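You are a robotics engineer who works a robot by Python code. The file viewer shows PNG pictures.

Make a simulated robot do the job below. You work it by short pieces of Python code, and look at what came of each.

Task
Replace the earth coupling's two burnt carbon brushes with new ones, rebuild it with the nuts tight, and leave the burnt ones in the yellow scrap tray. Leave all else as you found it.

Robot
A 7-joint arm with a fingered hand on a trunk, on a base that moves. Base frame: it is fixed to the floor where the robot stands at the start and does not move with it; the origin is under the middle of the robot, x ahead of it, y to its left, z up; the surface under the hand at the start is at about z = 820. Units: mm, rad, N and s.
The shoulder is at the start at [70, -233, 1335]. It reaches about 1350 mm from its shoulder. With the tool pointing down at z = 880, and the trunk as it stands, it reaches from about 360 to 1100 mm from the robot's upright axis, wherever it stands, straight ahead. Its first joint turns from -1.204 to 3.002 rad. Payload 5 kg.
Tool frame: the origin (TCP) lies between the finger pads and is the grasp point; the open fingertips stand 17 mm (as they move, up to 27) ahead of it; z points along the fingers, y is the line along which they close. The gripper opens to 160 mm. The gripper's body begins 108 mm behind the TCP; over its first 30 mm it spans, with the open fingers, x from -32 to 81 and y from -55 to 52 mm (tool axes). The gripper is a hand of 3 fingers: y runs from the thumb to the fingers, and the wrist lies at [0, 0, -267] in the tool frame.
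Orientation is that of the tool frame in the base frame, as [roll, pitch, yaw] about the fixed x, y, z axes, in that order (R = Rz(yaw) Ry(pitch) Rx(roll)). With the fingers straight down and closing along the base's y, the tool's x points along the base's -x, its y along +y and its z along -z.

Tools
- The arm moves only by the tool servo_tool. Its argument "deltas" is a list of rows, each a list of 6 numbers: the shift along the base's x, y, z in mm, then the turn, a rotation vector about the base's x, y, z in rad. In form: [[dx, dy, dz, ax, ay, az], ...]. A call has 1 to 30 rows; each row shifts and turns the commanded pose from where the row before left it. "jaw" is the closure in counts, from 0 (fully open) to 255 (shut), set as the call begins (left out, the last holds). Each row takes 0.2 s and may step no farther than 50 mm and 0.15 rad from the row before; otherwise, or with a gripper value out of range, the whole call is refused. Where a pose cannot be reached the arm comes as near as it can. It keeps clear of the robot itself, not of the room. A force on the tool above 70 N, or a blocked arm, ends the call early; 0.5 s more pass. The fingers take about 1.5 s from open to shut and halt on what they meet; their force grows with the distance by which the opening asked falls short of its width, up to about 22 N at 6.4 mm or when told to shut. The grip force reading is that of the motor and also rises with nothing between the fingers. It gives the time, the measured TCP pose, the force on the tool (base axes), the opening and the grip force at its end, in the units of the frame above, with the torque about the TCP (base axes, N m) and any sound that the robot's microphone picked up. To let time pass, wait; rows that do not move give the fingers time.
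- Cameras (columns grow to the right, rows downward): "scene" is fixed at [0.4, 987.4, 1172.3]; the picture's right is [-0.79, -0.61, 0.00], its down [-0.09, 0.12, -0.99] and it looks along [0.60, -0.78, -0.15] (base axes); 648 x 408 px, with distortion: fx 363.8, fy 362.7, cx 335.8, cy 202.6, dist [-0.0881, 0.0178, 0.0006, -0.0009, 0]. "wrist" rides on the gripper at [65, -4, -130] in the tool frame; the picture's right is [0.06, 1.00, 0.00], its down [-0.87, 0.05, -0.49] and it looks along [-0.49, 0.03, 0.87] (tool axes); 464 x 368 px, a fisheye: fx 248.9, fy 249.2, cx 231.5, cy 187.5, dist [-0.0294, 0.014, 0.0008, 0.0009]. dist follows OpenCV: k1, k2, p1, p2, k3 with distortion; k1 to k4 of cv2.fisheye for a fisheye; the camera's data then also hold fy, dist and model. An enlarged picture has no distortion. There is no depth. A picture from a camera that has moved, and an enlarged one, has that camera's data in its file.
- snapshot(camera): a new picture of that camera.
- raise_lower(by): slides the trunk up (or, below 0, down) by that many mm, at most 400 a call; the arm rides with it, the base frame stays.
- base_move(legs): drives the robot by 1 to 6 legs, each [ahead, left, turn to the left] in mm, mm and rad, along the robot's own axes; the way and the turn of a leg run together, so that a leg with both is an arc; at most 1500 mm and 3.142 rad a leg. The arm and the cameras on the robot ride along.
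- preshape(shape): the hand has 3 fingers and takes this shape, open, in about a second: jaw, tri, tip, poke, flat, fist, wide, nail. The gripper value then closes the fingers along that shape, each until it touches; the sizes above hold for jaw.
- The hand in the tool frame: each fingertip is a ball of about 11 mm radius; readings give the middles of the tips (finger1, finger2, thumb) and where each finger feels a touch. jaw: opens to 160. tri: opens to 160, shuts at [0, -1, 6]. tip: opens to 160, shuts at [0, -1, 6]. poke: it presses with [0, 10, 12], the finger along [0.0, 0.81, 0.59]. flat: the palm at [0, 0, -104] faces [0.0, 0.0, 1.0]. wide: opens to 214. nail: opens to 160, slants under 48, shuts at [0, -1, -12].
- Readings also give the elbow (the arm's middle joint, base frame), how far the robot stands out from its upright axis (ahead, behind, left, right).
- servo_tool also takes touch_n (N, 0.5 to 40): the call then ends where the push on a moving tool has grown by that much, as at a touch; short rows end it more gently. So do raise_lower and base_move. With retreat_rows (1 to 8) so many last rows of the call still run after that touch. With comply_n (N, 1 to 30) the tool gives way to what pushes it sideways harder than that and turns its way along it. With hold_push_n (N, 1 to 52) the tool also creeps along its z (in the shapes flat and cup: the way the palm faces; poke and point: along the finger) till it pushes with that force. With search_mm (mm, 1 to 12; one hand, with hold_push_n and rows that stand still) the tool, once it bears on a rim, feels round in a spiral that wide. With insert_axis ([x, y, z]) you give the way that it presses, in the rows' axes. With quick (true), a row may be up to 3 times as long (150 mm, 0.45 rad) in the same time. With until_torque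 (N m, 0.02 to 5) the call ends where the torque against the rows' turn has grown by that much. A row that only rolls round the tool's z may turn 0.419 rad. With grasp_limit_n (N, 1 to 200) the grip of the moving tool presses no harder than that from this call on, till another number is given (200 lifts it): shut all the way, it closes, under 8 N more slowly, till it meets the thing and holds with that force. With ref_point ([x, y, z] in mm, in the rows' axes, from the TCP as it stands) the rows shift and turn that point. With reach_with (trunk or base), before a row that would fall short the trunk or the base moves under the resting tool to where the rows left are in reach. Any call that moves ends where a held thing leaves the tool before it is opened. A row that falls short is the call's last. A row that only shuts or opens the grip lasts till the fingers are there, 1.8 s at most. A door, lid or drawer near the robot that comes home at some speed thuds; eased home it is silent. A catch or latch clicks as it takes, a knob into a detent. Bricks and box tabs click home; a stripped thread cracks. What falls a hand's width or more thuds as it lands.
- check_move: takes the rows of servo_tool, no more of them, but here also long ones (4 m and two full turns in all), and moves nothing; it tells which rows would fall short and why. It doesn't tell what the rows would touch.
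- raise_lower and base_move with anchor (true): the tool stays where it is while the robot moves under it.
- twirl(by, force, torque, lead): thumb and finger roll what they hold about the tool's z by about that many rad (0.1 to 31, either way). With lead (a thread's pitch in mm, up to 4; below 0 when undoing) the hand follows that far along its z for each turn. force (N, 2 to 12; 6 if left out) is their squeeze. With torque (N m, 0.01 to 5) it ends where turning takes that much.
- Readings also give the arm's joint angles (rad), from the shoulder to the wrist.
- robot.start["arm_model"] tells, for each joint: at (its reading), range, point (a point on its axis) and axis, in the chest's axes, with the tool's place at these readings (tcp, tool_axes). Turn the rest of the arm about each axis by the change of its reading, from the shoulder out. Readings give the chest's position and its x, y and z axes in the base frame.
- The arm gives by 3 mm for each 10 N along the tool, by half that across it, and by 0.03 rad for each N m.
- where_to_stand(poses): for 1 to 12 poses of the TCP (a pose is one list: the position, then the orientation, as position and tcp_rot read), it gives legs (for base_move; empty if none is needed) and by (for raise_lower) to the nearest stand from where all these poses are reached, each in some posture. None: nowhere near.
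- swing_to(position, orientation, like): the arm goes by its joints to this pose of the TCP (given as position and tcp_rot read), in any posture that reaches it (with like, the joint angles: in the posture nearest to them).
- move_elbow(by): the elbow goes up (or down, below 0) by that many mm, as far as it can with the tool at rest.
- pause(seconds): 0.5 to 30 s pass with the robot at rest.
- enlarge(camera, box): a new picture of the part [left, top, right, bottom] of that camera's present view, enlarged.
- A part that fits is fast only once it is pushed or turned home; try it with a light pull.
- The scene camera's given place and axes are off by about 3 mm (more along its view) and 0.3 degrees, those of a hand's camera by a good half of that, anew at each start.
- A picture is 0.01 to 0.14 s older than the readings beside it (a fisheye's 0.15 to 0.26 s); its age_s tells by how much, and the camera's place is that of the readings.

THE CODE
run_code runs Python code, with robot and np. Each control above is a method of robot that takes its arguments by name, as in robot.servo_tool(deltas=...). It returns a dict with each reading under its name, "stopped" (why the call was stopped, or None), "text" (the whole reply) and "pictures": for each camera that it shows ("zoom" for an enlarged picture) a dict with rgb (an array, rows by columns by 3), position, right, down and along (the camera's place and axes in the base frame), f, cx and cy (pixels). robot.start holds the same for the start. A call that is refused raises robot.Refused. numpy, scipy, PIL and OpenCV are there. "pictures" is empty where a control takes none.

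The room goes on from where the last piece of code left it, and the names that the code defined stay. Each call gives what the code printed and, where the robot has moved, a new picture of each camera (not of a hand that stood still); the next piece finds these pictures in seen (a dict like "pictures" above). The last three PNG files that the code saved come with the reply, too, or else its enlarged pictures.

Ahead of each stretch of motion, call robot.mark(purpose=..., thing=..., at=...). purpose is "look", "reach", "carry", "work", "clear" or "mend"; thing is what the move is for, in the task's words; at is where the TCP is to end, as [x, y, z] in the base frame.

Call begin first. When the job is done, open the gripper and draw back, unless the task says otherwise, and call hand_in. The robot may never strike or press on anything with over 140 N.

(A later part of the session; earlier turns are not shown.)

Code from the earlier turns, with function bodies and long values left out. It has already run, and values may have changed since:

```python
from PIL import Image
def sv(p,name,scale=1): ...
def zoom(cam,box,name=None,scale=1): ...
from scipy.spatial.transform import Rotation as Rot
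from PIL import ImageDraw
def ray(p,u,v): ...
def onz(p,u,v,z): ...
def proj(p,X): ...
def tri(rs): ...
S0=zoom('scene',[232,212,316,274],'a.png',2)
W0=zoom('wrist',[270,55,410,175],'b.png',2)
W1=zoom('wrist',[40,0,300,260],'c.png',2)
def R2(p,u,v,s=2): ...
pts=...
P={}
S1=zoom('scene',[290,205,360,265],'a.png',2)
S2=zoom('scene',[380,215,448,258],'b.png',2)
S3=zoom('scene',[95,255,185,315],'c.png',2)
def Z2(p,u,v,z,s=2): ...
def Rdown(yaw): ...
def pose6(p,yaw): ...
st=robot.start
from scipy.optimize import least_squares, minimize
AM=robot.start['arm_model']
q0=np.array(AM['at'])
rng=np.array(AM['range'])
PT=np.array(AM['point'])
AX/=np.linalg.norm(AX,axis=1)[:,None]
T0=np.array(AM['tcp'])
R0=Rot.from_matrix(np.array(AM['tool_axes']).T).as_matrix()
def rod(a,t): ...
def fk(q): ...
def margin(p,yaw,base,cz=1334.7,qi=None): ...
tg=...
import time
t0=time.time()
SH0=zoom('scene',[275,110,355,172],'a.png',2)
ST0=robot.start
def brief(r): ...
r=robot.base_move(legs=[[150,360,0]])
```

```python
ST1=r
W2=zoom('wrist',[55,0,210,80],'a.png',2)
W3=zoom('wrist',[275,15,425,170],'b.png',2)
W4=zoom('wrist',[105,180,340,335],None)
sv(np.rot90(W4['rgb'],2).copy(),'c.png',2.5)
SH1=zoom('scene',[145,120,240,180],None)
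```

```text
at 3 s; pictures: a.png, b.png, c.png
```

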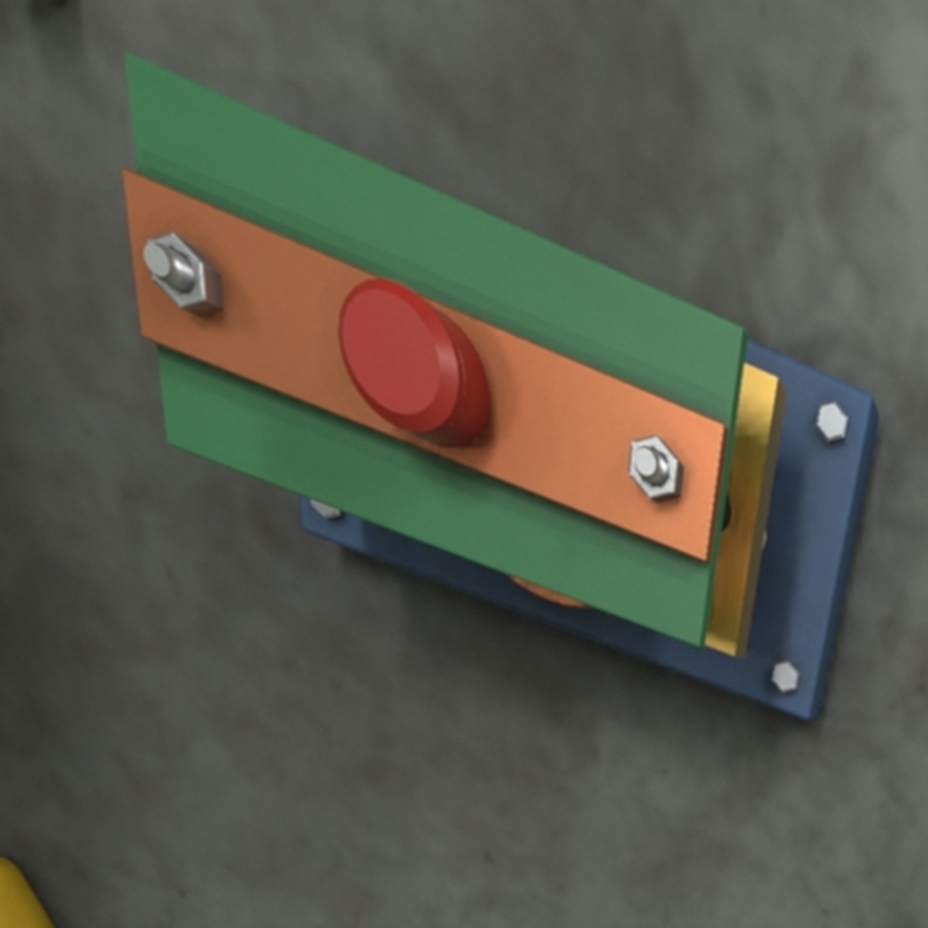

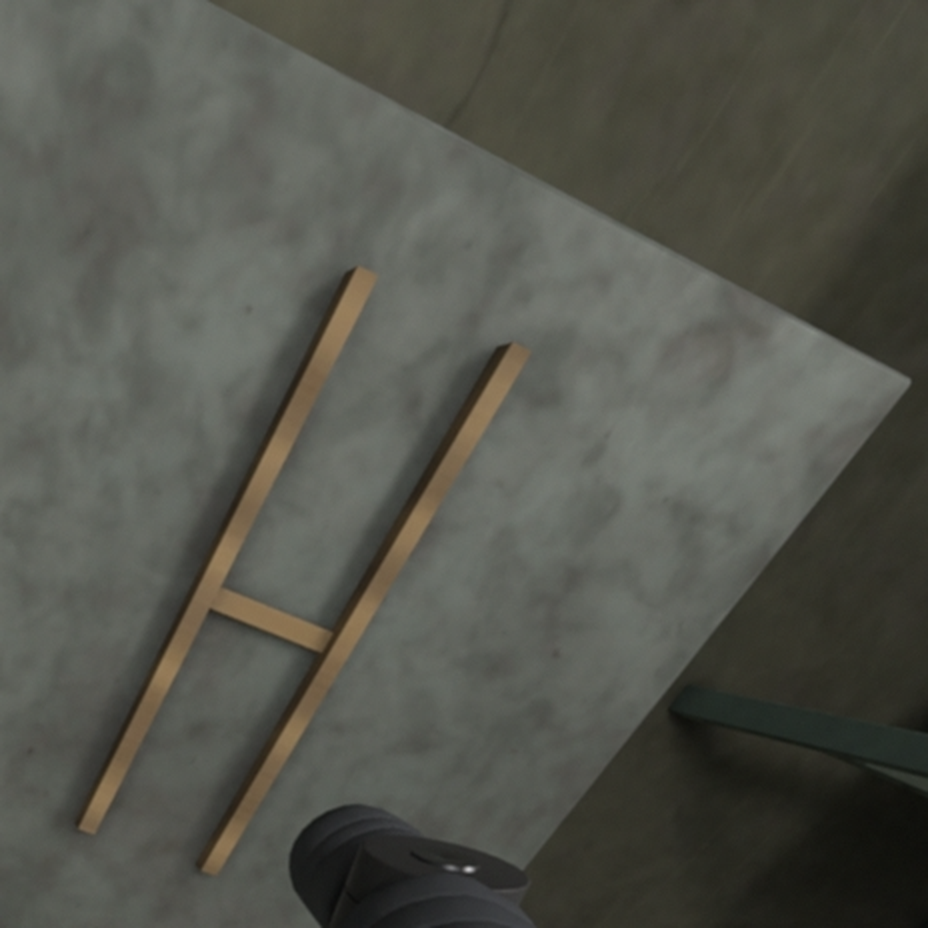

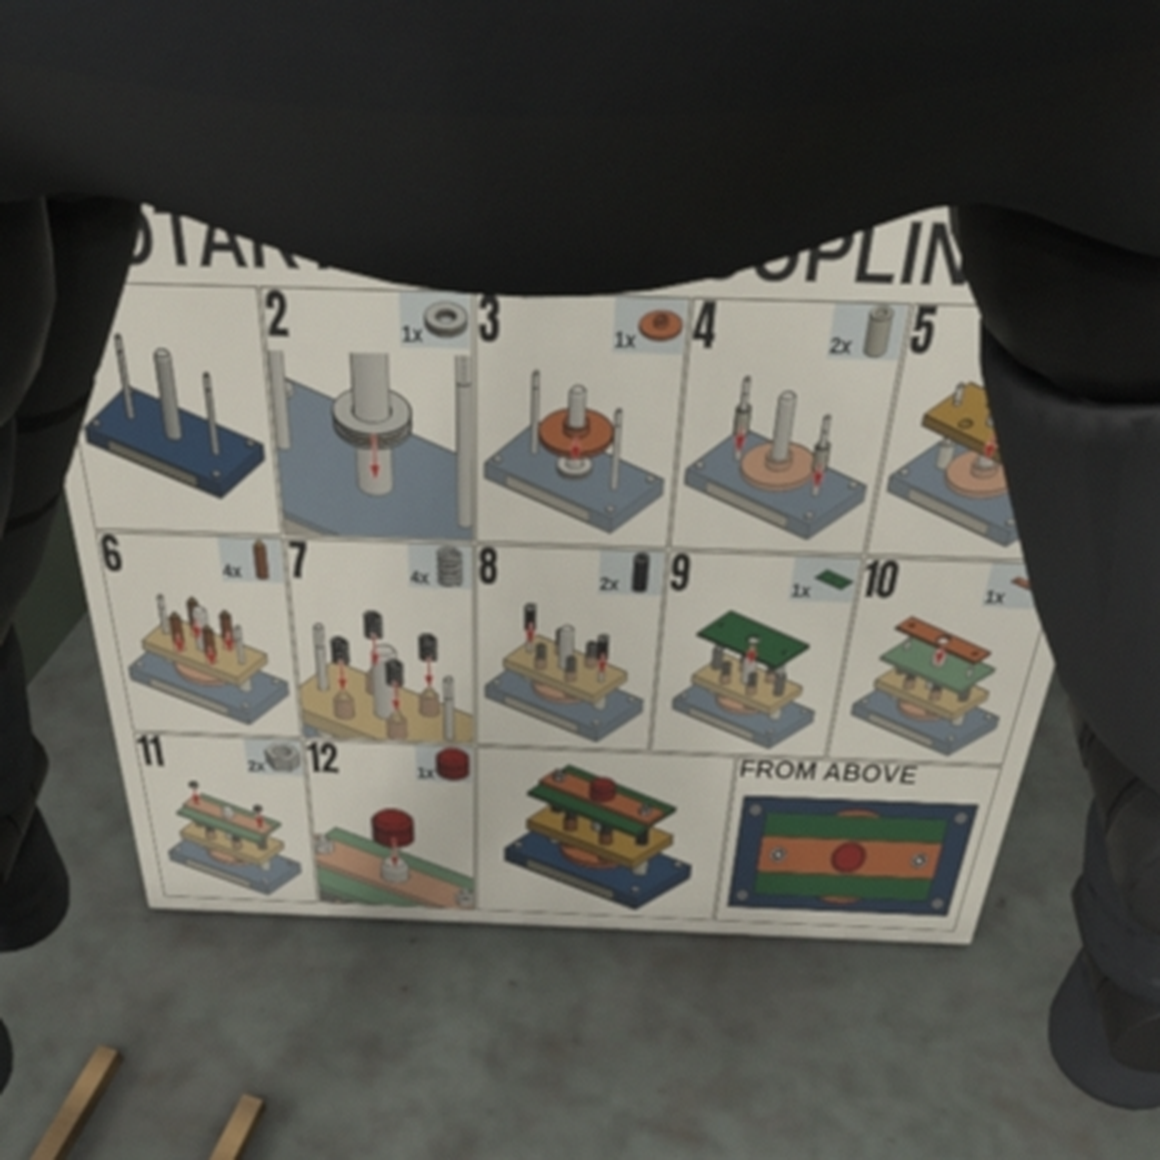

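```python
OBS=[] # (pic, camtype, stand, name, u, v, sigma_px)
def add(p,cam,stand,d,s=2,sig=1.0):
    for k,(u,v) in d.items(): OBS.append((p,cam,stand,k,(u+.5)/s-.5,(v+.5)/s-.5,sig))
add(S0,'s',None,{k:a for k,(a,b) in pts.items() if k!='cap'})
add(W0,'w',0,{k:b for k,(a,b) in pts.items() if k!='cap'})
add(W2,'w',1,{'studR':(157,259),'studL':(645,461),'greenFR':(125,53),'greenFL':(742,327),'greenBR':(168,442),'greenBL':(701,645),'cuFR':(122,169),'cuFL':(724,426),'cuBR':(142,335),'cuBL':(706,560),'boltFL':(832,421),'boltBL':(785,677),'baseFL':(873,396),'amberFL':(778,377)})
add(W0,'w',0,{'greenBR':(159,666),'cuBR':(201,599),'boltBR':(75,597)})
add(S0,'s',None,{'greenBL':(233,222),'cuBL':(273,220),'boltFL':(352,663),'boltBL':(200,572),'amberFL':(385,472)})
add(S0,'s',None,{'cap':(618,98)},sig=2);add(W0,'w',0,{'cap':(493,648)},sig=3);add(W2,'w',1,{'cap':(390,350)},sig=2)
add(W3,'w',1,{'rAFo':(360,266),'rAFi':(378,274),'rBFi':(513,342),'rBFo':(531,351),'rABo':(80,829),'rABi':(94,834),'rBBi':(200,869),'rBBo':(216,875)})
add(S3,'s',None,{'rBFo':(413,691),'rBFi':(480,677),'rAFi':(917,574),'rAFo':(976,561),'rBBo':(269,263),'rBBi':(326,254),'rABi':(682,189),'rABo':(733,180)})
add(S1,'s',None,{'b1top':(771,512),'trayBR':(360,183)});add(W1,'w',0,{'b1top':(802,339),'trayBR':(457,821)})
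add(S2,'s',None,{'b2bot':(635,513)},sig=2);add(W1,'w',0,{'b2bot':(226,37)},sig=2)
CAL={'w':np.zeros(6),'s':np.zeros(6)}
def camR(p):
    M=np.stack([p['right'],p['down'],p['along']],1).astype(float);U,_,Vt=np.linalg.svd(M);return U@Vt
def corr(p,c,n=np.zeros(6)):
    M=camR(p);q=dict(p)
    q['position']=np.array(p['position'])+M@c[:3]+n[:3]
    M2=Rot.from_rotvec(n[3:]).as_matrix()@M@Rot.from_rotvec(c[3:]).as_matrix()
    q['right'],q['down'],q['along']=M2.T;return q
FIX={}
LEVEL=[['studR','studL'],['greenFR','greenFL','greenBR','greenBL'],['cuFR','cuFL','cuBR','cuBL'],['boltFR','boltFL','boltBL','boltBR'],['baseFR','baseFL'],['amberFR','amberFL'],['rAFo','rAFi','rBFi','rBFo','rABo','rABi','rBBi','rBBo']]
def bundle(verbose=True,sp=0.3,sr=0.001):
    names=sorted({o[3] for o in OBS if o[3] not in FIX});stands=sorted({o[2] for o in OBS if o[2] is not None})
    X0=[]
    for n in names:
        rs=[ray(o[0],o[4],o[5]) for o in OBS if o[3]==n]
        X0.append(tri(rs)[0] if len(rs)>1 else onz(*[(o[0],o[4],o[5]) for o in OBS if o[3]==n][0],850))
    x0=np.r_[np.zeros(12+6*len(stands)),np.ravel(X0)]
    sc=np.array([1,1,1,1e-3,1e-3,1e-3])
    def un(x):
        N={s:x[12+6*i:18+6*i]*sc for i,s in enumerate(stands)};N[None]=np.zeros(6)
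        Pn=dict(zip(names,x[12+6*len(stands):].reshape(-1,3)));Pn.update(FIX)
        return {'w':x[:6]*sc,'s':x[6:12]*sc},N,Pn
    def res(x):
        C,N,Pn=un(x);out=[];cache={}
        for p,c,s,n,u,v,sg in OBS:
            if id(p) not in cache:
                q=corr(p,C[c],N[s]);cache[id(p)]=(q['position'],np.stack([q['right'],q['down'],q['along']]))
            o,M=cache[id(p)];k=M@(Pn[n]-o)
            out+=[(p['cx']+p['f']*k[0]/k[2]-u)/sg,(p['cy']+p['f']*k[1]/k[2]-v)/sg]
        out+=list(C['w']/np.array([1.7,1.7,2.5,.003,.003,.003]))+list(C['s']/np.array([3,3,5,.0052,.0052,.0052]))
        for s in stands: out+=list(N[s]/np.array([sp,sp,sp,sr,sr,sr]))
        for L in LEVEL:
            z=np.array([Pn[n][2] for n in L if n in Pn]);out+=list((z-z.mean())/0.15)
        return np.array(out)
    s=least_squares(res,x0,loss='soft_l1',f_scale=2.0)
    C,N,Pn=un(s.x);CAL.update(C);P.update(Pn)
    cov=np.linalg.pinv(s.jac.T@s.jac);sd=np.sqrt(np.diag(cov))
    if verbose:
        print('wrist',s.x[:6],sd[:6],'\nscene',s.x[6:12],sd[6:12]);print({k:np.round(v/sc,2).tolist() for k,v in N.items() if k is not None})
        for i,n in enumerate(names): print(n,Pn[n],sd[12+6*len(stands)+3*i:][:3])
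        e=s.fun[:2*len(OBS)].reshape(-1,2);print('rms',e.std(),[(OBS[i][3],OBS[i][1],OBS[i][2],np.round(e[i],1).tolist()) for i in np.argsort(-np.abs(e).max(1))[:5]])
    return N
NZ=bundle()
def tips(r):
    R=Rot.from_euler('xyz',r['tcp_rot']);return R.apply(np.array(r['fingertips']))+np.array(r['position'])
print(proj(corr(SH0,CAL['s']),tips(ST0))*2+.5)
```

```text
wrist [-0.23  0.94 -0.77 -0.94 -0.41  4.08] [1.62 1.66 2.19 2.56 1.64 1.63] 
scene [ 1.22  2.85 -3.91 -2.2   0.17 -0.3 ] [2.29 2.27 2.81 1.5  2.03 1.22]
{0: [0.09, 0.03, 0.05, -0.08, -0.18, -0.4], 1: [-0.06, -0.03, -0.02, 0.23, 0.08, 0.04]}
amberFL [792.48 340.95 884.43] [2.12 1.77 2.19]
amberFR [750.65 190.6  884.35] [2.13 1.79 2.19]
b1top [690.18  99.76 866.45] [2.24 1.98 2.27]
b2bot [ 568.06 -225.    818.21] [2.64 3.33 2.59]
baseFL [784.24 365.65 839.48] [2.14 1.79 2.21]
baseFR [730.98 173.59 839.49] [2.17 1.83 2.22]
boltBL [874.52 328.7  844.12] [2.23 1.84 2.22]
boltBR [826.51 158.59 844.13] [2.31 1.9  2.22]
boltFL [793.24 351.2  844.15] [2.17 1.8  2.22]
boltFR [745.5  181.26 844.14] [2.17 1.82 2.22]
cap [809.76 254.98 951.72] [2.12 1.88 2.26]
cuBL [847.18 325.58 930.27] [2.09 1.77 2.14]
cuBR [805.2  175.54 930.27] [2.07 1.78 2.14]
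cuFL [815.03 334.6  930.25] [2.05 1.74 2.14]
cuFR [773.32 184.   930.25] [2.07 1.76 2.14]
greenBL [869.21 319.73 925.35] [2.11 1.79 2.15]
greenBR [827.45 169.01 925.32] [2.08 1.79 2.14]
greenFL [792.73 340.73 925.31] [2.05 1.74 2.14]
greenFR [751.05 190.22 925.28] [2.07 1.75 2.14]
rABi [1030.05  560.05  827.97] [2.55 1.95 2.23]
rABo [1027.15  550.72  827.98] [2.55 1.95 2.23]
rAFi [788.71 627.21 828.01] [2.25 1.89 2.23]
rAFo [786.26 618.17 828.  ] [2.24 1.88 2.23]
rBBi [1047.26  624.06  827.95] [2.59 2.   2.23]
rBBo [1050.4   633.67  827.97] [2.6  2.01 2.23]
rBFi [806.48 691.48 827.94] [2.28 1.94 2.23]
rBFo [809.25 700.63 827.97] [2.29 1.94 2.23]
studL [827.   314.64 942.56] [2.04 1.74 2.14]
studR [793.48 194.99 942.61] [2.05 1.75 2.14]
trayBR [1083.72 -185.37  852.29] [4.23 3.46 2.88]
rms 0.35812654899215995 [('amberFR', 's', None, [-0.3, -1.0]), ('amberFL', 's', None, [-0.1, 0.9]), ('greenBL', 's', None, [-0.3, 0.9]), ('greenFR', 's', None, [0.3, -0.9]), ('greenFL', 'w', 0, [-0.5, -0.9])]
[[452.36 710.21]
 [365.86 714.  ]
 [873.44 683.39]]
at 3 s; pictures: none, as the robot has not moved
```

```python
def overlay(p,cam,X,rad=None,s=2,crop=None,n=np.zeros(6),lines=None):
    q=corr(p,CAL[cam],n);im=Image.fromarray(p['rgb']).resize((int(p['rgb'].shape[1]*s),int(p['rgb'].shape[0]*s)),Image.LANCZOS);d=ImageDraw.Draw(im)
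    X=np.atleast_2d(X) if X is not None else []
    for i,x in enumerate(X):
        u,v=(proj(q,x)[0]+.5)*s-.5
        d.line([u-4,v,u+4,v],fill=(255,0,255));d.line([u,v-4,u,v+4],fill=(255,0,255))
        if rad:
            w=x-q['position'];L=np.linalg.norm(w);w=w/L;a=np.cross(w,[.3,.5,.81]);a/=np.linalg.norm(a);b=np.cross(w,a);t=np.linspace(0,2*np.pi,60)
            c=(proj(q,x+rad*(np.outer(np.cos(t),a)+np.outer(np.sin(t),b)))+.5)*s-.5
            d.line([tuple(k) for k in c],fill=(0,255,255))
    for L in lines or []:
        c=(proj(q,np.array(L))+.5)*s-.5;d.line([tuple(k) for k in c],fill=(255,255,0))
    return im.crop(crop) if crop else im
def bright(p,g=0.6):
    q=dict(p);q['rgb']=(255*(p['rgb']/255.)**g).astype(np.uint8);return q
overlay(bright(SH0),'s',tips(ST0),11,3,(420,880,1480,1220)).save('a.png')
overlay(bright(SH1),'s',tips(ST1),11,2).save('b.png')
WT=zoom('wrist',[50,125,130,205]);WF=zoom('wrist',[335,125,415,205])
a=overlay(bright(WT),'w',tips(ST1),11,1.5);b=overlay(bright(WF),'w',tips(ST1),11,1.5)
def hcat(*ims):
    o=Image.new('RGB',(sum(i.width for i in ims),max(i.height for i in ims)));x=0
    for i in ims: o.paste(i,(x,0));x+=i.width
    return o
hcat(a,b).save('c.png')
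```

```text
at 3 s; pictures: a.png, b.png, c.png
```

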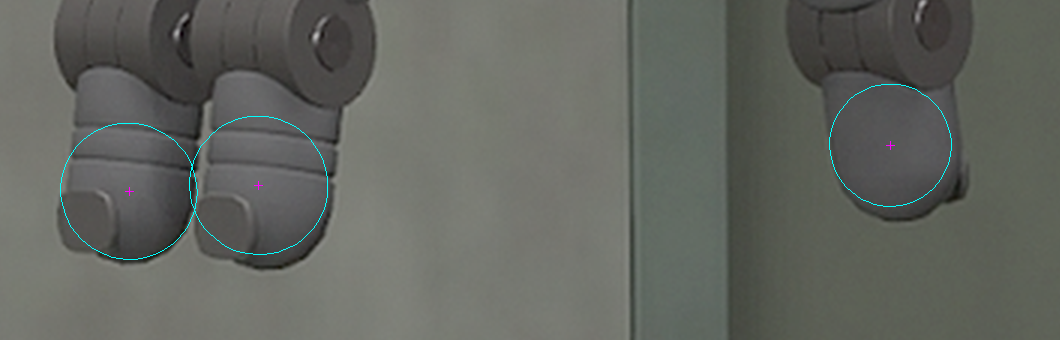

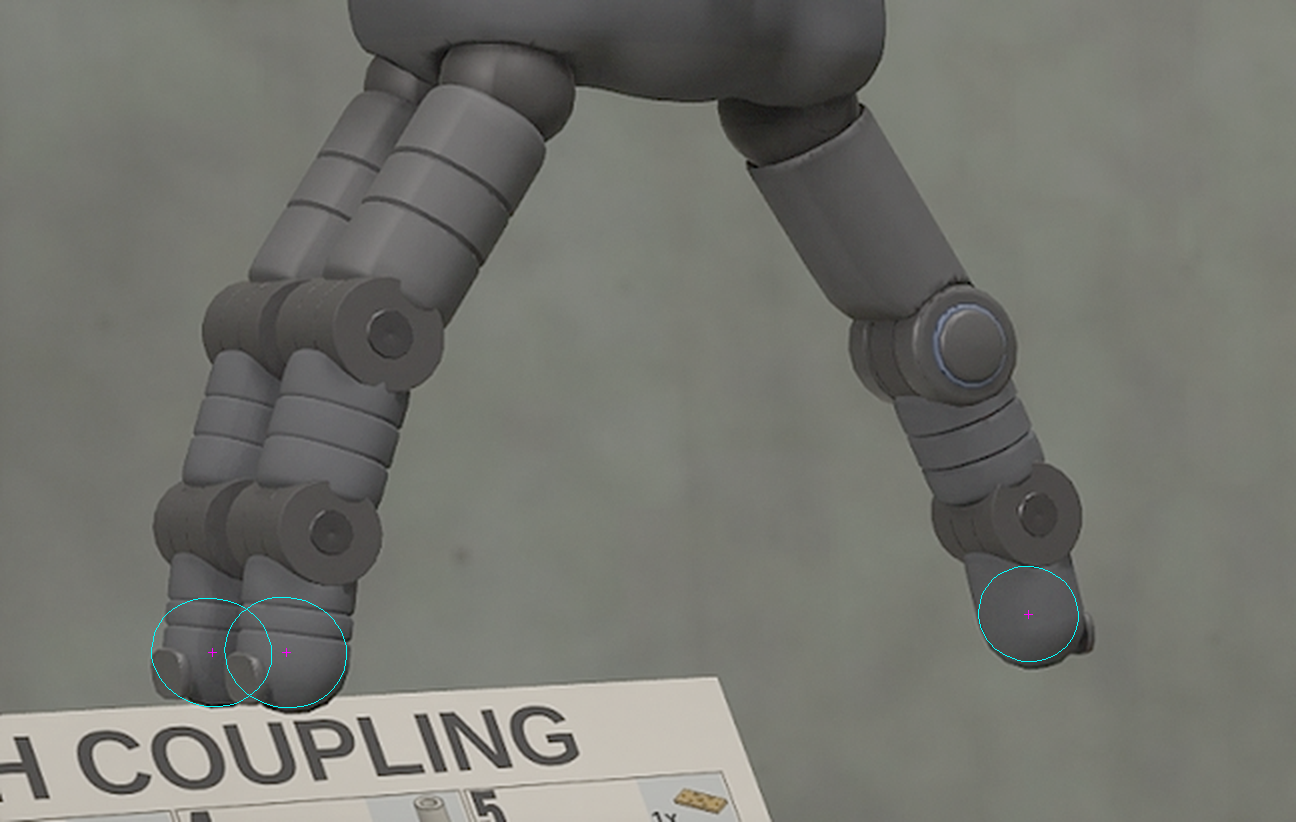

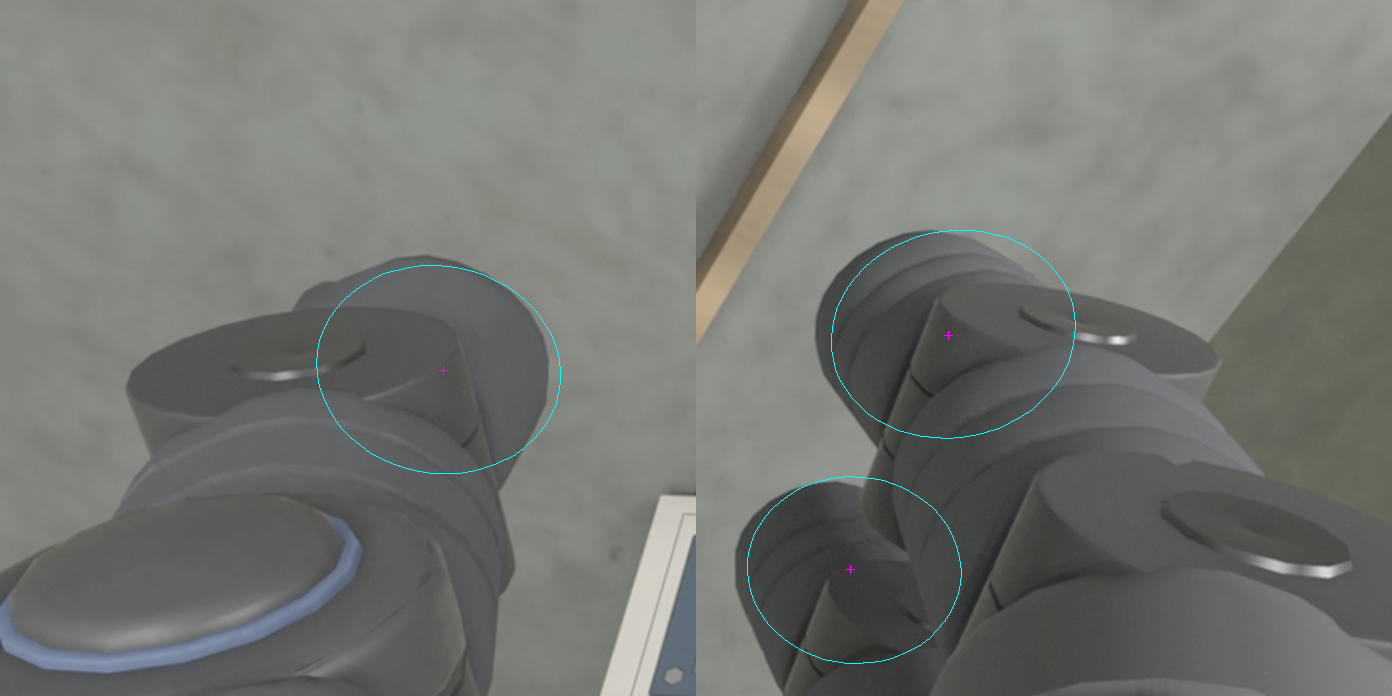

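```python
for i,n in enumerate(['f1','f2','th']):
    FIX[n+'_0']=tips(ST0)[i];FIX[n+'_1']=tips(ST1)[i]
add(SH0,'s',None,{'f1_0':(687,1080),'f2_0':(552,1074),'th_0':(1317,1039)},3,2)
add(SH1,'s',None,{'f1_1':(295,657),'f2_1':(216,654),'th_1':(1034,620)},2,2)
add(WT,'w',1,{'th_1':(432,362)},1.5,5);add(WF,'w',1,{'f1_1':(237,334),'f2_1':(142,572)},1.5,5)
NZ=bundle()
cur=ST1
def upd(r):
    global cur;cur=r;return r
def curR(): return Rot.from_euler('xyz',cur['tcp_rot'])
def yawof(r=None):
    R=Rot.from_euler('xyz',(r or cur)['tcp_rot']).as_matrix();return float(np.degrees(np.arctan2(-R[1,0],-R[0,0])))
def J(w): return int(round(np.clip(255*(1-w/160.),0,255)))
def plan(way,v=36,w=0.12,blend=25,p0=None,Rs=None,acc=14,vend=None):
    # way: list of (position, yaw or Rotation); one flowing path with rounded corners
    p0=np.array(cur['position'] if p0 is None else p0,float);Rs=curR() if Rs is None else Rs
    Ps=[p0]+[np.array(a,float) for a,b in way];Q=[Rs]
    for a,b in way: Q.append(Q[-1] if b is None else (b if isinstance(b,Rot) else Rdown(b)))
    k=v/w;X=[np.r_[p0,0,0,0]];rv=np.zeros(3)
    for i in range(1,len(Ps)):
        rv=rv+(Q[i]*Q[i-1].inv()).as_rotvec();X.append(np.r_[Ps[i],rv*k])
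    X=np.array(X);nrm=lambda d:np.maximum(np.linalg.norm(d[...,:3],axis=-1),np.linalg.norm(d[...,3:],axis=-1))
    D=[X[0]]
    for i in range(1,len(X)-1):
        a,b=X[i-1]-X[i],X[i+1]-X[i];la,lb=nrm(a),nrm(b)
        if min(la,lb)<1e-6: continue
        ra=min(blend,la/2,lb/2);A,B=X[i]+a/la*ra,X[i]+b/lb*ra
        for t in np.linspace(0,1,9): D.append((1-t)**2*A+2*t*(1-t)*X[i]+t*t*B)
    D.append(X[-1]);D=np.array(D);s=np.r_[0,np.cumsum(nrm(np.diff(D,axis=0)))];L=s[-1]
    ve=acc if vend is None else vend
    for n in range(1,200):
        st=np.array([min(v,acc*(i+1),ve*(n-i)) for i in range(n)],float)
        if st.sum()>=L: break
    ss=np.r_[0,np.cumsum(st)]*L/st.sum();Y=np.stack([np.interp(ss,s,D[:,j]) for j in range(6)],1)
    d=np.diff(Y,axis=0);d[:,3:]/=k
    Rn=Rs
    for row in d[:-1]: Rn=Rot.from_rotvec(row[3:])*Rn
    d[-1,3:]=(Q[-1]*Rn.inv()).as_rotvec()
    return d.tolist()
def show(r):
    print('t',r['time_s'],'pos',r['position'],'yaw %.1f'%yawof(r),'rot',r['tcp_rot'][:2],'F',r['contact_force'],'M',r['moment'],'w',r['width'],'g',r['grip_force'],'stop',r['stopped'])
    known=('time_s','position','tcp_rot','contact_force','moment','width','grip_force','shape','elbow','trunk','robot x','stands','chest')
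    print('   '+' | '.join(l for l in r['text'].split('\n') if not l.startswith(known)))
def servo(rows,**kw):
    rows=[[float(x) for x in r] for r in rows]
    while len(rows)>30:
        r=upd(robot.servo_tool(deltas=rows[:30],**kw));rows=rows[30:]
        if r['stopped']: show(r);return r
    r=upd(robot.servo_tool(deltas=rows,**kw));show(r);return r
def go(way,v=36,w=0.12,blend=25,acc=14,vend=None,**kw): return servo(plan(way,v,w,blend,acc=acc,vend=vend),**kw)
def mark(purpose,thing,at): robot.mark(purpose=purpose,thing=thing,at=[round(float(a),1) for a in at])
C=(P['studR']+P['studL'])/2;U=P['studL']-P['studR'];YAW=float(np.degrees(np.arctan2(U[1],U[0])));print(C,YAW)
rows=plan([((C[0],C[1],1000),YAW)])
print(robot.check_move(deltas=rows)['text'],len(rows))
mark('reach','red cap',(C[0],C[1],1000))
r=upd(robot.preshape(shape='nail'));show(r)
r=go([((C[0],C[1],1000),YAW)],jaw=J(44))
```

```text
wrist [ 0.92  1.61 -1.47 -0.45 -0.21  3.52] [0.6  0.62 0.57 2.27 1.6  1.52] 
scene [ 0.78  2.56 -4.68 -1.41 -0.17 -0.95] [2.04 1.55 1.53 1.34 1.72 1.06]
{0: [0.14, 0.04, 0.09, 0.02, -0.39, -0.46], 1: [-0.11, -0.01, -0.05, 0.13, 0.35, 0.15]}
amberFL [792.43 342.06 885.63] [0.77 0.72 0.66]
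amberFR [750.71 191.68 885.56] [0.8  0.81 0.67]
b1top [690.29 100.84 867.83] [1.02 1.19 0.83]
b2bot [ 568.4  -223.85  819.87] [1.6  2.96 1.41]
baseFL [784.15 366.71 840.69] [0.8  0.72 0.69]
baseFR [731.05 174.64 840.72] [0.86 0.89 0.7 ]
boltBL [874.39 329.85 845.33] [0.95 0.79 0.68]
boltBR [826.52 159.74 845.35] [1.09 1.   0.69]
boltFL [793.13 352.3  845.36] [0.85 0.76 0.67]
boltFR [745.56 182.32 845.36] [0.85 0.87 0.67]
cap [809.81 256.12 952.88] [0.87 0.95 0.93]
cuBL [847.15 326.73 931.42] [0.73 0.67 0.55]
cuBR [805.27 176.7  931.42] [0.7  0.73 0.56]
cuFL [815.01 335.7  931.4 ] [0.67 0.62 0.55]
cuFR [773.41 185.12 931.42] [0.68 0.7  0.55]
greenBL [869.17 320.89 926.5 ] [0.78 0.7  0.57]
greenBR [827.51 170.19 926.47] [0.72 0.75 0.57]
greenFL [792.71 341.82 926.46] [0.66 0.63 0.56]
greenFR [751.13 191.32 926.45] [0.68 0.7  0.56]
rABi [1029.76  561.15  828.9 ] [1.31 0.76 0.74]
rABo [1026.88  551.82  828.92] [1.32 0.77 0.74]
rAFi [788.39 628.23 828.94] [1.03 0.74 0.74]
rAFo [785.95 619.19 828.94] [1.01 0.74 0.74]
rBBi [1046.86  625.18  828.89] [1.38 0.78 0.74]
rBBo [1049.98  634.79  828.9 ] [1.39 0.77 0.74]
rBFi [806.08 692.49 828.87] [1.09 0.75 0.74]
rBFo [808.83 701.65 828.89] [1.09 0.75 0.74]
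studL [827.   315.77 943.72] [0.64 0.61 0.56]
studR [793.56 196.13 943.77] [0.66 0.67 0.56]
trayBR [1083.23 -183.4   854.14] [3.12 2.95 1.58]
rms 0.39305340768383024 [('f1_0', 's', None, [-0.3, -1.1]), ('b2bot', 'w', 0, [-1.0, -0.7]), ('th_0', 's', None, [-0.2, -1.0]), ('greenBL', 's', None, [-0.4, 0.9]), ('amberFR', 's', None, [-0.3, -0.9])]
[810.28 255.95 943.74] 74.38611904353628
every row is in reach
fingertips at the last pose, as now bent (base frame): [[719.0, 266.0, 995.0], [727.0, 295.0, 995.0], [898.0, 231.0, 996.0]] 13
t 3.8 pos [950.1, 423.7, 1121.9] yaw -0.2 rot [3.14, -0.001] F [0.6, -0.1, 0.1] M [-0.02, -0.01, -0.01] w 160.0 g 0.0 stop None
   fingertips: [[14.8, 90.1, 5.7], [-15.3, 90.2, 6.6], [0.0, -92.1, 5.2]] | joint angles: [1.941, 0.208, -1.817, 1.531, -1.419, 0.365, 1.307]
t 7.5 pos [808.4, 256.5, 1001.0] yaw 74.4 rot [3.141, 0.002] F [0.6, 0.0, 0.4] M [0.0, -0.01, -0.01] w 42.7 g 0.0 stop None
   fingertips: [[15.5, 32.0, -12.4], [-14.9, 32.7, -12.0], [-0.6, -33.3, -13.1]] | joint angles: [2.011, 0.504, -2.089, 2.07, -1.133, 0.194, 0.211] | joints allow a turn about the tool's z of: [2.793, -3.316]
at 8 s; pictures: scene, wrist
```

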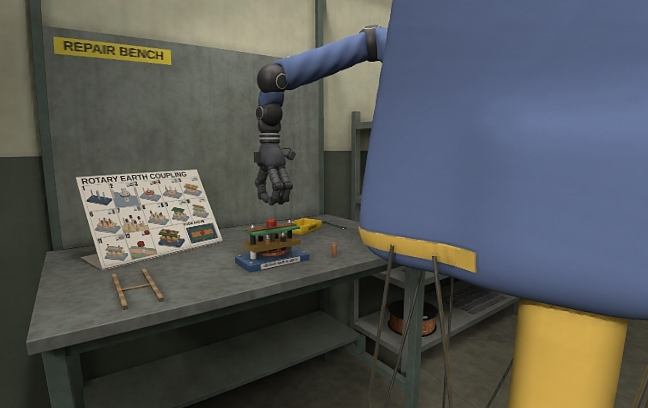

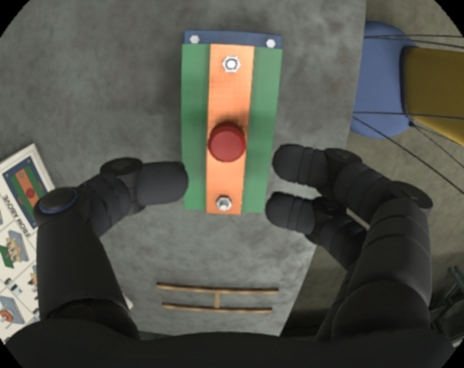

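```python
ST2=cur
SH2=zoom('scene',[235,170,315,232]);sv(bright(SH2),'a.png',2)
W5=zoom('wrist',[130,22,335,227],'b.png',2)
W6=zoom('wrist',[150,135,330,245]);overlay(bright(W6),'w',tips(cur),11,2).save('c.png')
```

```text
at 8 s; pictures: a.png, b.png, c.png
```

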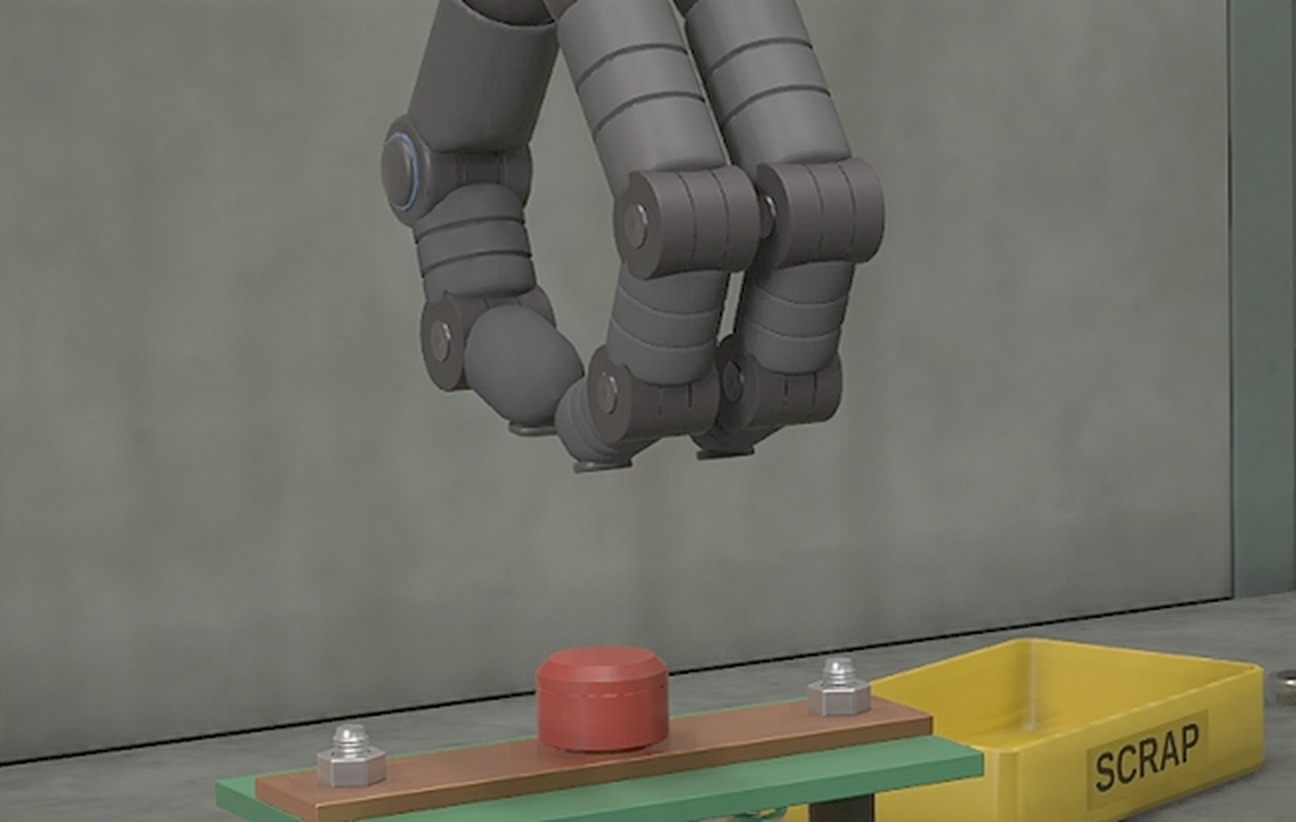

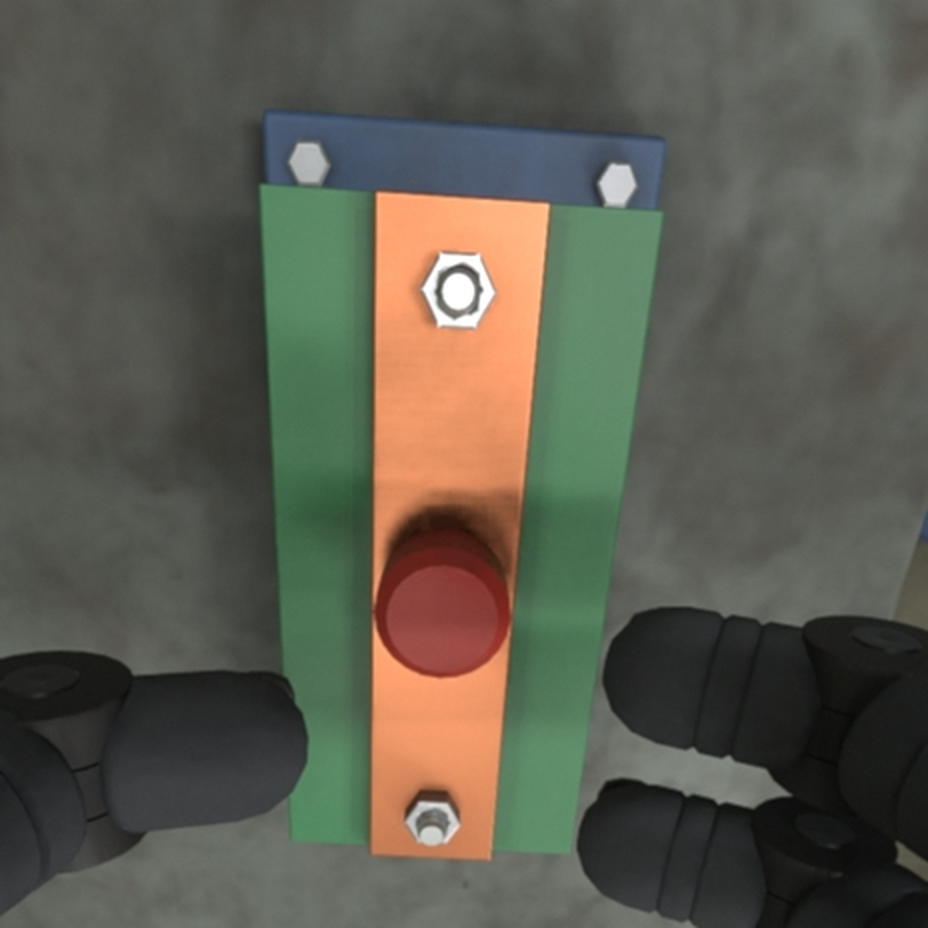

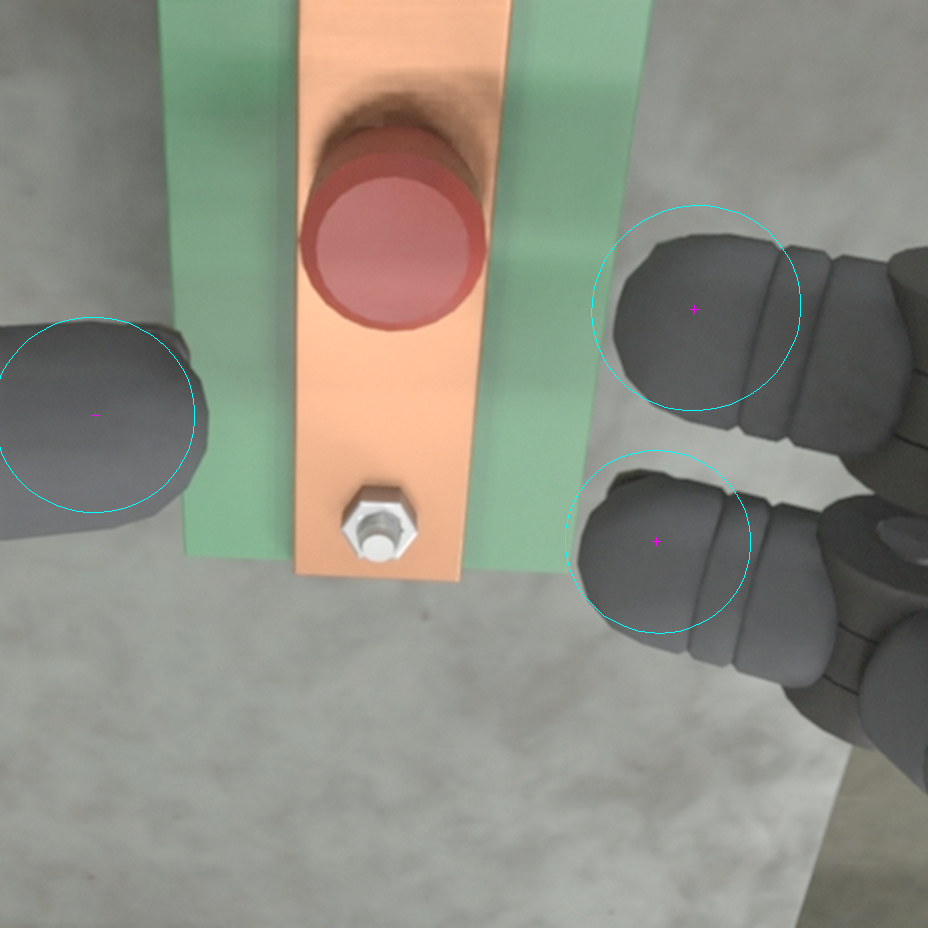

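```python
for r,p in [(ST0,W0),(ST0,ST0['pictures']['wrist']),(ST1,W2),(ST1,WT),(ST1,WF),(ST2,W5),(ST2,W6),(ST2,ST2['pictures']['wrist'])]:
    R=Rot.from_euler('xyz',r['tcp_rot'])
    print(R.inv().apply(p['position']-np.array(r['position'])),np.round(R.inv().apply(p['along']),4).tolist(),np.round(R.inv().apply(p['right']),4).tolist(),p['f'],p['cx'],p['cy'])
add(W5,'w',2,{'studR':(458,291),'studL':(431,835),'cap':(443,615),'greenFR':(662,212),'greenBR':(260,184),'greenFL':(571,853),'greenBL':(291,840),'cuFR':(549,203),'cuBR':(376,192),'cuFL':(491,860),'cuBL':(371,854),'boltFR':(617,184),'boltBR':(309,162)})
OBS=[o for o in OBS if not(o[1]=='w' and o[3][:2] in('f1','f2','th'))]
NZ=bundle(sp=0.6,sr=0.0015)
overlay(bright(SH2),'s',tips(cur),11,3,(500,300,1400,800)).save('a.png')
overlay(bright(W6),'w',tips(cur),11,2).save('c.png')
```

```text
Traceback (most recent call last):
  File "code15", line 2, in <module>
    for r,p in [(ST0,W0),(ST0,ST0['pictures']['wrist']),(ST1,W2),(ST1,WT),(ST1,WF),(ST2,W5),(ST2,W6),(ST2,ST2['pictures']['wrist'])]:
                                                                                                          ~~~~~~~~~~~~~~~^^^^^^^^^
KeyError: 'wrist'
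at 8 s; pictures: none, as the robot has not moved
```

```python
for r,p in [(ST0,W0),(ST1,W2),(ST1,WT),(ST1,WF),(ST2,W5),(ST2,W6),(ST2,seen['wrist'])]:
    R=Rot.from_euler('xyz',r['tcp_rot'])
    print(R.inv().apply(p['position']-np.array(r['position'])),np.round(R.inv().apply(p['along']),4).tolist(),np.round(R.inv().apply(p['right']),4).tolist(),p['f'],p['cx'],p['cy'])
add(W5,'w',2,{'studR':(458,291),'studL':(431,835),'cap':(443,615),'greenFR':(662,212),'greenBR':(260,184),'greenFL':(571,853),'greenBL':(291,840),'cuFR':(549,203),'cuBR':(376,192),'cuFL':(491,860),'cuBL':(371,854),'boltFR':(617,184),'boltBR':(309,162)})
OBS=[o for o in OBS if not(o[1]=='w' and o[3][:2] in('f1','f2','th'))]
NZ=bundle(sp=0.6,sr=0.0015)
overlay(bright(SH2),'s',tips(cur),11,3,(500,300,1400,800)).save('a.png')
overlay(bright(W6),'w',tips(cur),11,2).save('c.png')
```

```text
[  67.36   -3.16 -128.57] [-0.491, 0.0302, 0.8706] [0.0619, 0.9982, 0.0003] 535.0 -83.7 448.2
[  65.5    -4.89 -129.24] [-0.4916, 0.0309, 0.8703] [0.0636, 0.9979, 0.0004] 423.3 503.1 597.1
[  65.5    -4.89 -129.24] [-0.4916, 0.0309, 0.8703] [0.0636, 0.9979, 0.0004] 925.0 866.4 340.3
[  65.5    -4.89 -129.24] [-0.4916, 0.0309, 0.8703] [0.0636, 0.9979, 0.0004] 913.4 -406.5 339.7
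[  64.88   -2.01 -130.03] [-0.4927, 0.0289, 0.8697] [0.058, 0.9984, -0.0002] 435.1 229.1 382.0
[  64.88   -2.01 -130.03] [-0.4927, 0.0289, 0.8697] [0.058, 0.9984, -0.0002] 597.5 207.5 225.0
[  64.88   -2.01 -130.03] [-0.4927, 0.0289, 0.8697] [0.058, 0.9984, -0.0002] 248.9 231.5 187.5
wrist [ 1.08  0.74 -1.53  0.48  0.54  3.29] [0.77 0.71 0.71 2.06 1.78 1.91] 
scene [ 0.81  2.54 -4.4  -1.18 -0.09 -1.3 ] [2.19 1.56 1.66 1.34 1.83 1.1 ]
{0: [0.32, 0.41, 0.57, 0.46, -0.48, -0.66], 1: [-0.26, 0.01, 0.25, 0.3, 0.3, -0.32], 2: [0.26, -0.09, -0.75, -0.39, -0.2, 0.4]}
amberFL [791.32 342.61 886.2 ] [0.83 0.74 0.68]
amberFR [749.73 192.4  886.13] [0.78 0.8  0.68]
b1top [689.42 101.66 868.48] [1.   1.18 0.85]
b2bot [ 567.74 -222.64  820.69] [1.63 3.03 1.45]
baseFL [782.99 367.29 841.35] [0.83 0.71 0.71]
baseFR [730.06 175.4  841.38] [0.82 0.87 0.72]
boltBL [873.1  330.46 845.98] [0.98 0.82 0.69]
boltBR [825.49 160.13 846.01] [0.82 0.76 0.7 ]
boltFL [791.98 352.86 846.01] [0.89 0.78 0.69]
boltFR [744.6  182.95 846.01] [0.75 0.73 0.69]
cap [808.86 256.05 952.92] [0.71 0.7  0.85]
cuBL [846.08 327.28 931.94] [0.74 0.65 0.57]
cuBR [804.29 177.37 931.94] [0.67 0.66 0.58]
cuFL [813.86 336.35 931.93] [0.72 0.63 0.57]
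cuFR [772.31 186.05 931.94] [0.66 0.64 0.57]
greenBL [868.27 321.22 926.99] [0.76 0.67 0.58]
greenBR [826.5  170.83 926.97] [0.68 0.67 0.59]
greenFL [791.56 342.47 926.97] [0.72 0.63 0.58]
greenFR [750.08 192.2  926.95] [0.67 0.65 0.58]
rABi [1028.19  561.43  829.47] [1.48 0.88 0.77]
rABo [1025.32  552.11  829.48] [1.48 0.88 0.77]
rAFi [787.14 628.44 829.51] [1.22 0.82 0.76]
rAFo [784.71 619.4  829.51] [1.2  0.82 0.76]
rBBi [1045.23  625.36  829.45] [1.59 0.9  0.77]
rBBo [1048.34  634.96  829.46] [1.6  0.9  0.77]
rBFi [804.77 692.61 829.44] [1.32 0.84 0.77]
rBFo [807.52 701.75 829.46] [1.33 0.84 0.77]
studL [825.94 316.41 944.23] [0.69 0.62 0.58]
studR [792.55 196.82 944.27] [0.65 0.63 0.58]
trayBR [1081.27 -181.61  855.02] [3.02 3.   1.57]
rms 0.40117654027447225 [('b2bot', 'w', 0, [-1.1, -0.8]), ('f2_0', 's', None, [0.4, 1.0]), ('greenFL', 'w', 0, [-0.3, -1.0]), ('f1_0', 's', None, [-0.5, -0.9]), ('greenBL', 'w', 1, [-0.9, 0.5])]
at 8 s; pictures: a.png, c.png
```

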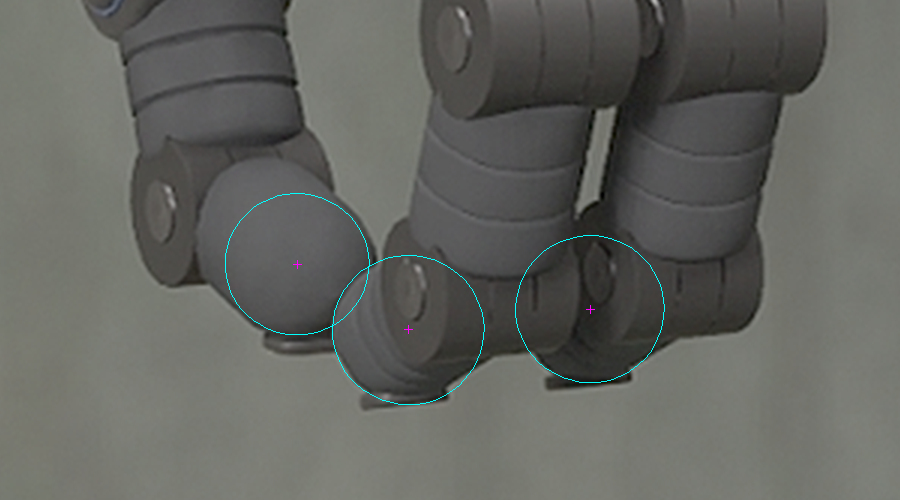

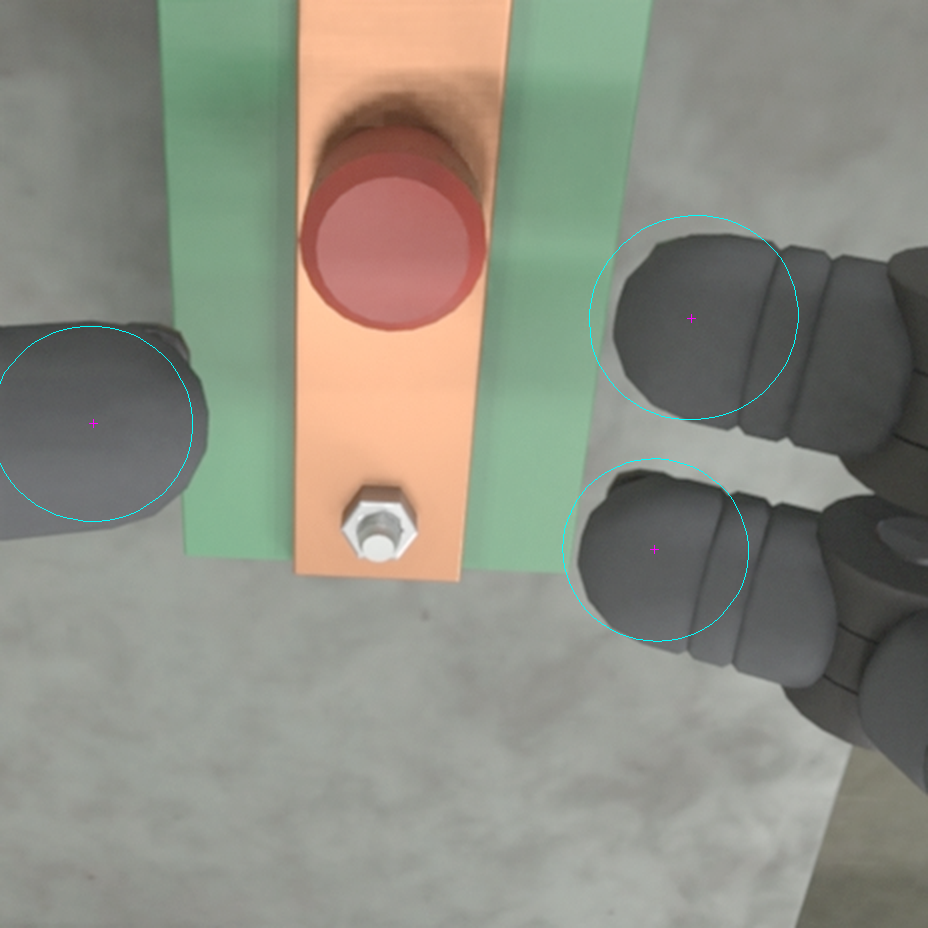

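```python
MT=np.array([65.,-4.,-130.])
_al=np.array([-0.4918,0.0300,0.8702]);_al/=np.linalg.norm(_al);_ri=np.array([0.0612,0.9981,0.0002]);_ri-=_al*(_ri@_al);_ri/=np.linalg.norm(_ri)
MR=np.stack([_ri,np.cross(_al,_ri),_al],1)
def camtool(p,n=np.zeros(6)):
    R=Rot.from_rotvec(n[3:]).as_matrix()@camR(p)@MR.T
    return np.array(p['position'])+n[:3]-R@MT,Rot.from_matrix(R)
LOG=[]
def fuse(r):
    p=robot.snapshot(camera='wrist')['pictures']['wrist']
    t,R=camtool(p);Rr=Rot.from_euler('xyz',r['tcp_rot'])
    LOG.append((dict(r),p))
    r['read']=(list(r['position']),list(r['tcp_rot']));r['cam']=t;r['wp']=p
    r['position']=np.round(0.7*t+0.3*np.array(r['position']),2).tolist()
    Rm=Rot.from_rotvec(0.3*(Rr*R.inv()).as_rotvec())*R
    r['tcp_rot']=np.round(Rm.as_euler('xyz'),4).tolist()
    return r
def upd(r):
    global cur;cur=fuse(dict(r));return cur
def show(r):
    print('t',r['time_s'],'pos',r['position'],'(read',r['read'][0],'cam',np.round(r['cam'],1),') yaw %.1f'%yawof(r),'rot',r['tcp_rot'][:2],'F',r['contact_force'],'M',r['moment'],'w',r['width'],'g',r['grip_force'],'stop',r['stopped'])
    known=('time_s','position','tcp_rot','contact_force','moment','width','grip_force','shape','elbow','trunk','robot x','stands','chest')
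    print('   '+' | '.join(l for l in r['text'].split('\n') if not l.startswith(known)))
def ax(yaw):
    R=Rdown(yaw).as_matrix();return R[:,0],R[:,1]
r=upd(ST2);show(r)
C=(P['studR']+P['studL'])/2
print('cap dia',np.linalg.norm(C-SH2['position'])*66/SH2['f'])
ex,ey=ax(YAW)
T=np.r_[C[:2],934.5]-2*ey
mark('reach','red cap',T)
r=go([(T,YAW)],v=25,vend=8)
a=zoom('scene',[240,195,305,240]);sv(bright(a),'a.png',2)
b=zoom('wrist',[150,110,330,260]);sv(bright(b),'b.png',2)
```

```text
t 7.5 pos [807.2, 257.02, 1001.07] (read [808.4, 256.5, 1001.0] cam [ 806.7  257.2 1001.1] ) yaw 74.3 rot [3.1406, 0.0027] F [0.6, 0.0, 0.4] M [0.0, -0.01, -0.01] w 42.7 g 0.0 stop None
   fingertips: [[15.5, 32.0, -12.4], [-14.9, 32.7, -12.0], [-0.6, -33.3, -13.1]] | joint angles: [2.011, 0.504, -2.089, 2.07, -1.133, 0.194, 0.211] | joints allow a turn about the tool's z of: [2.793, -3.316]
cap dia 30.80973297299638
t 9.0 pos [811.8, 256.64, 934.51] (read [812.8, 256.4, 935.0] cam [811.4 256.7 934.3] ) yaw 74.8 rot [-3.1389, -0.0043] F [0.5, 0.5, 0.5] M [-0.03, -0.01, -0.04] w 42.7 g 0.0 stop None
   fingertips: [[15.5, 32.0, -12.4], [-14.9, 32.7, -12.0], [-0.6, -33.3, -13.1]] | joint angles: [1.916, 0.483, -2.131, 2.035, -1.094, 0.096, 0.183] | joints allow a turn about the tool's z of: [2.793, -3.316]
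at 9 s; pictures: scene, wrist, a.png, b.png
```

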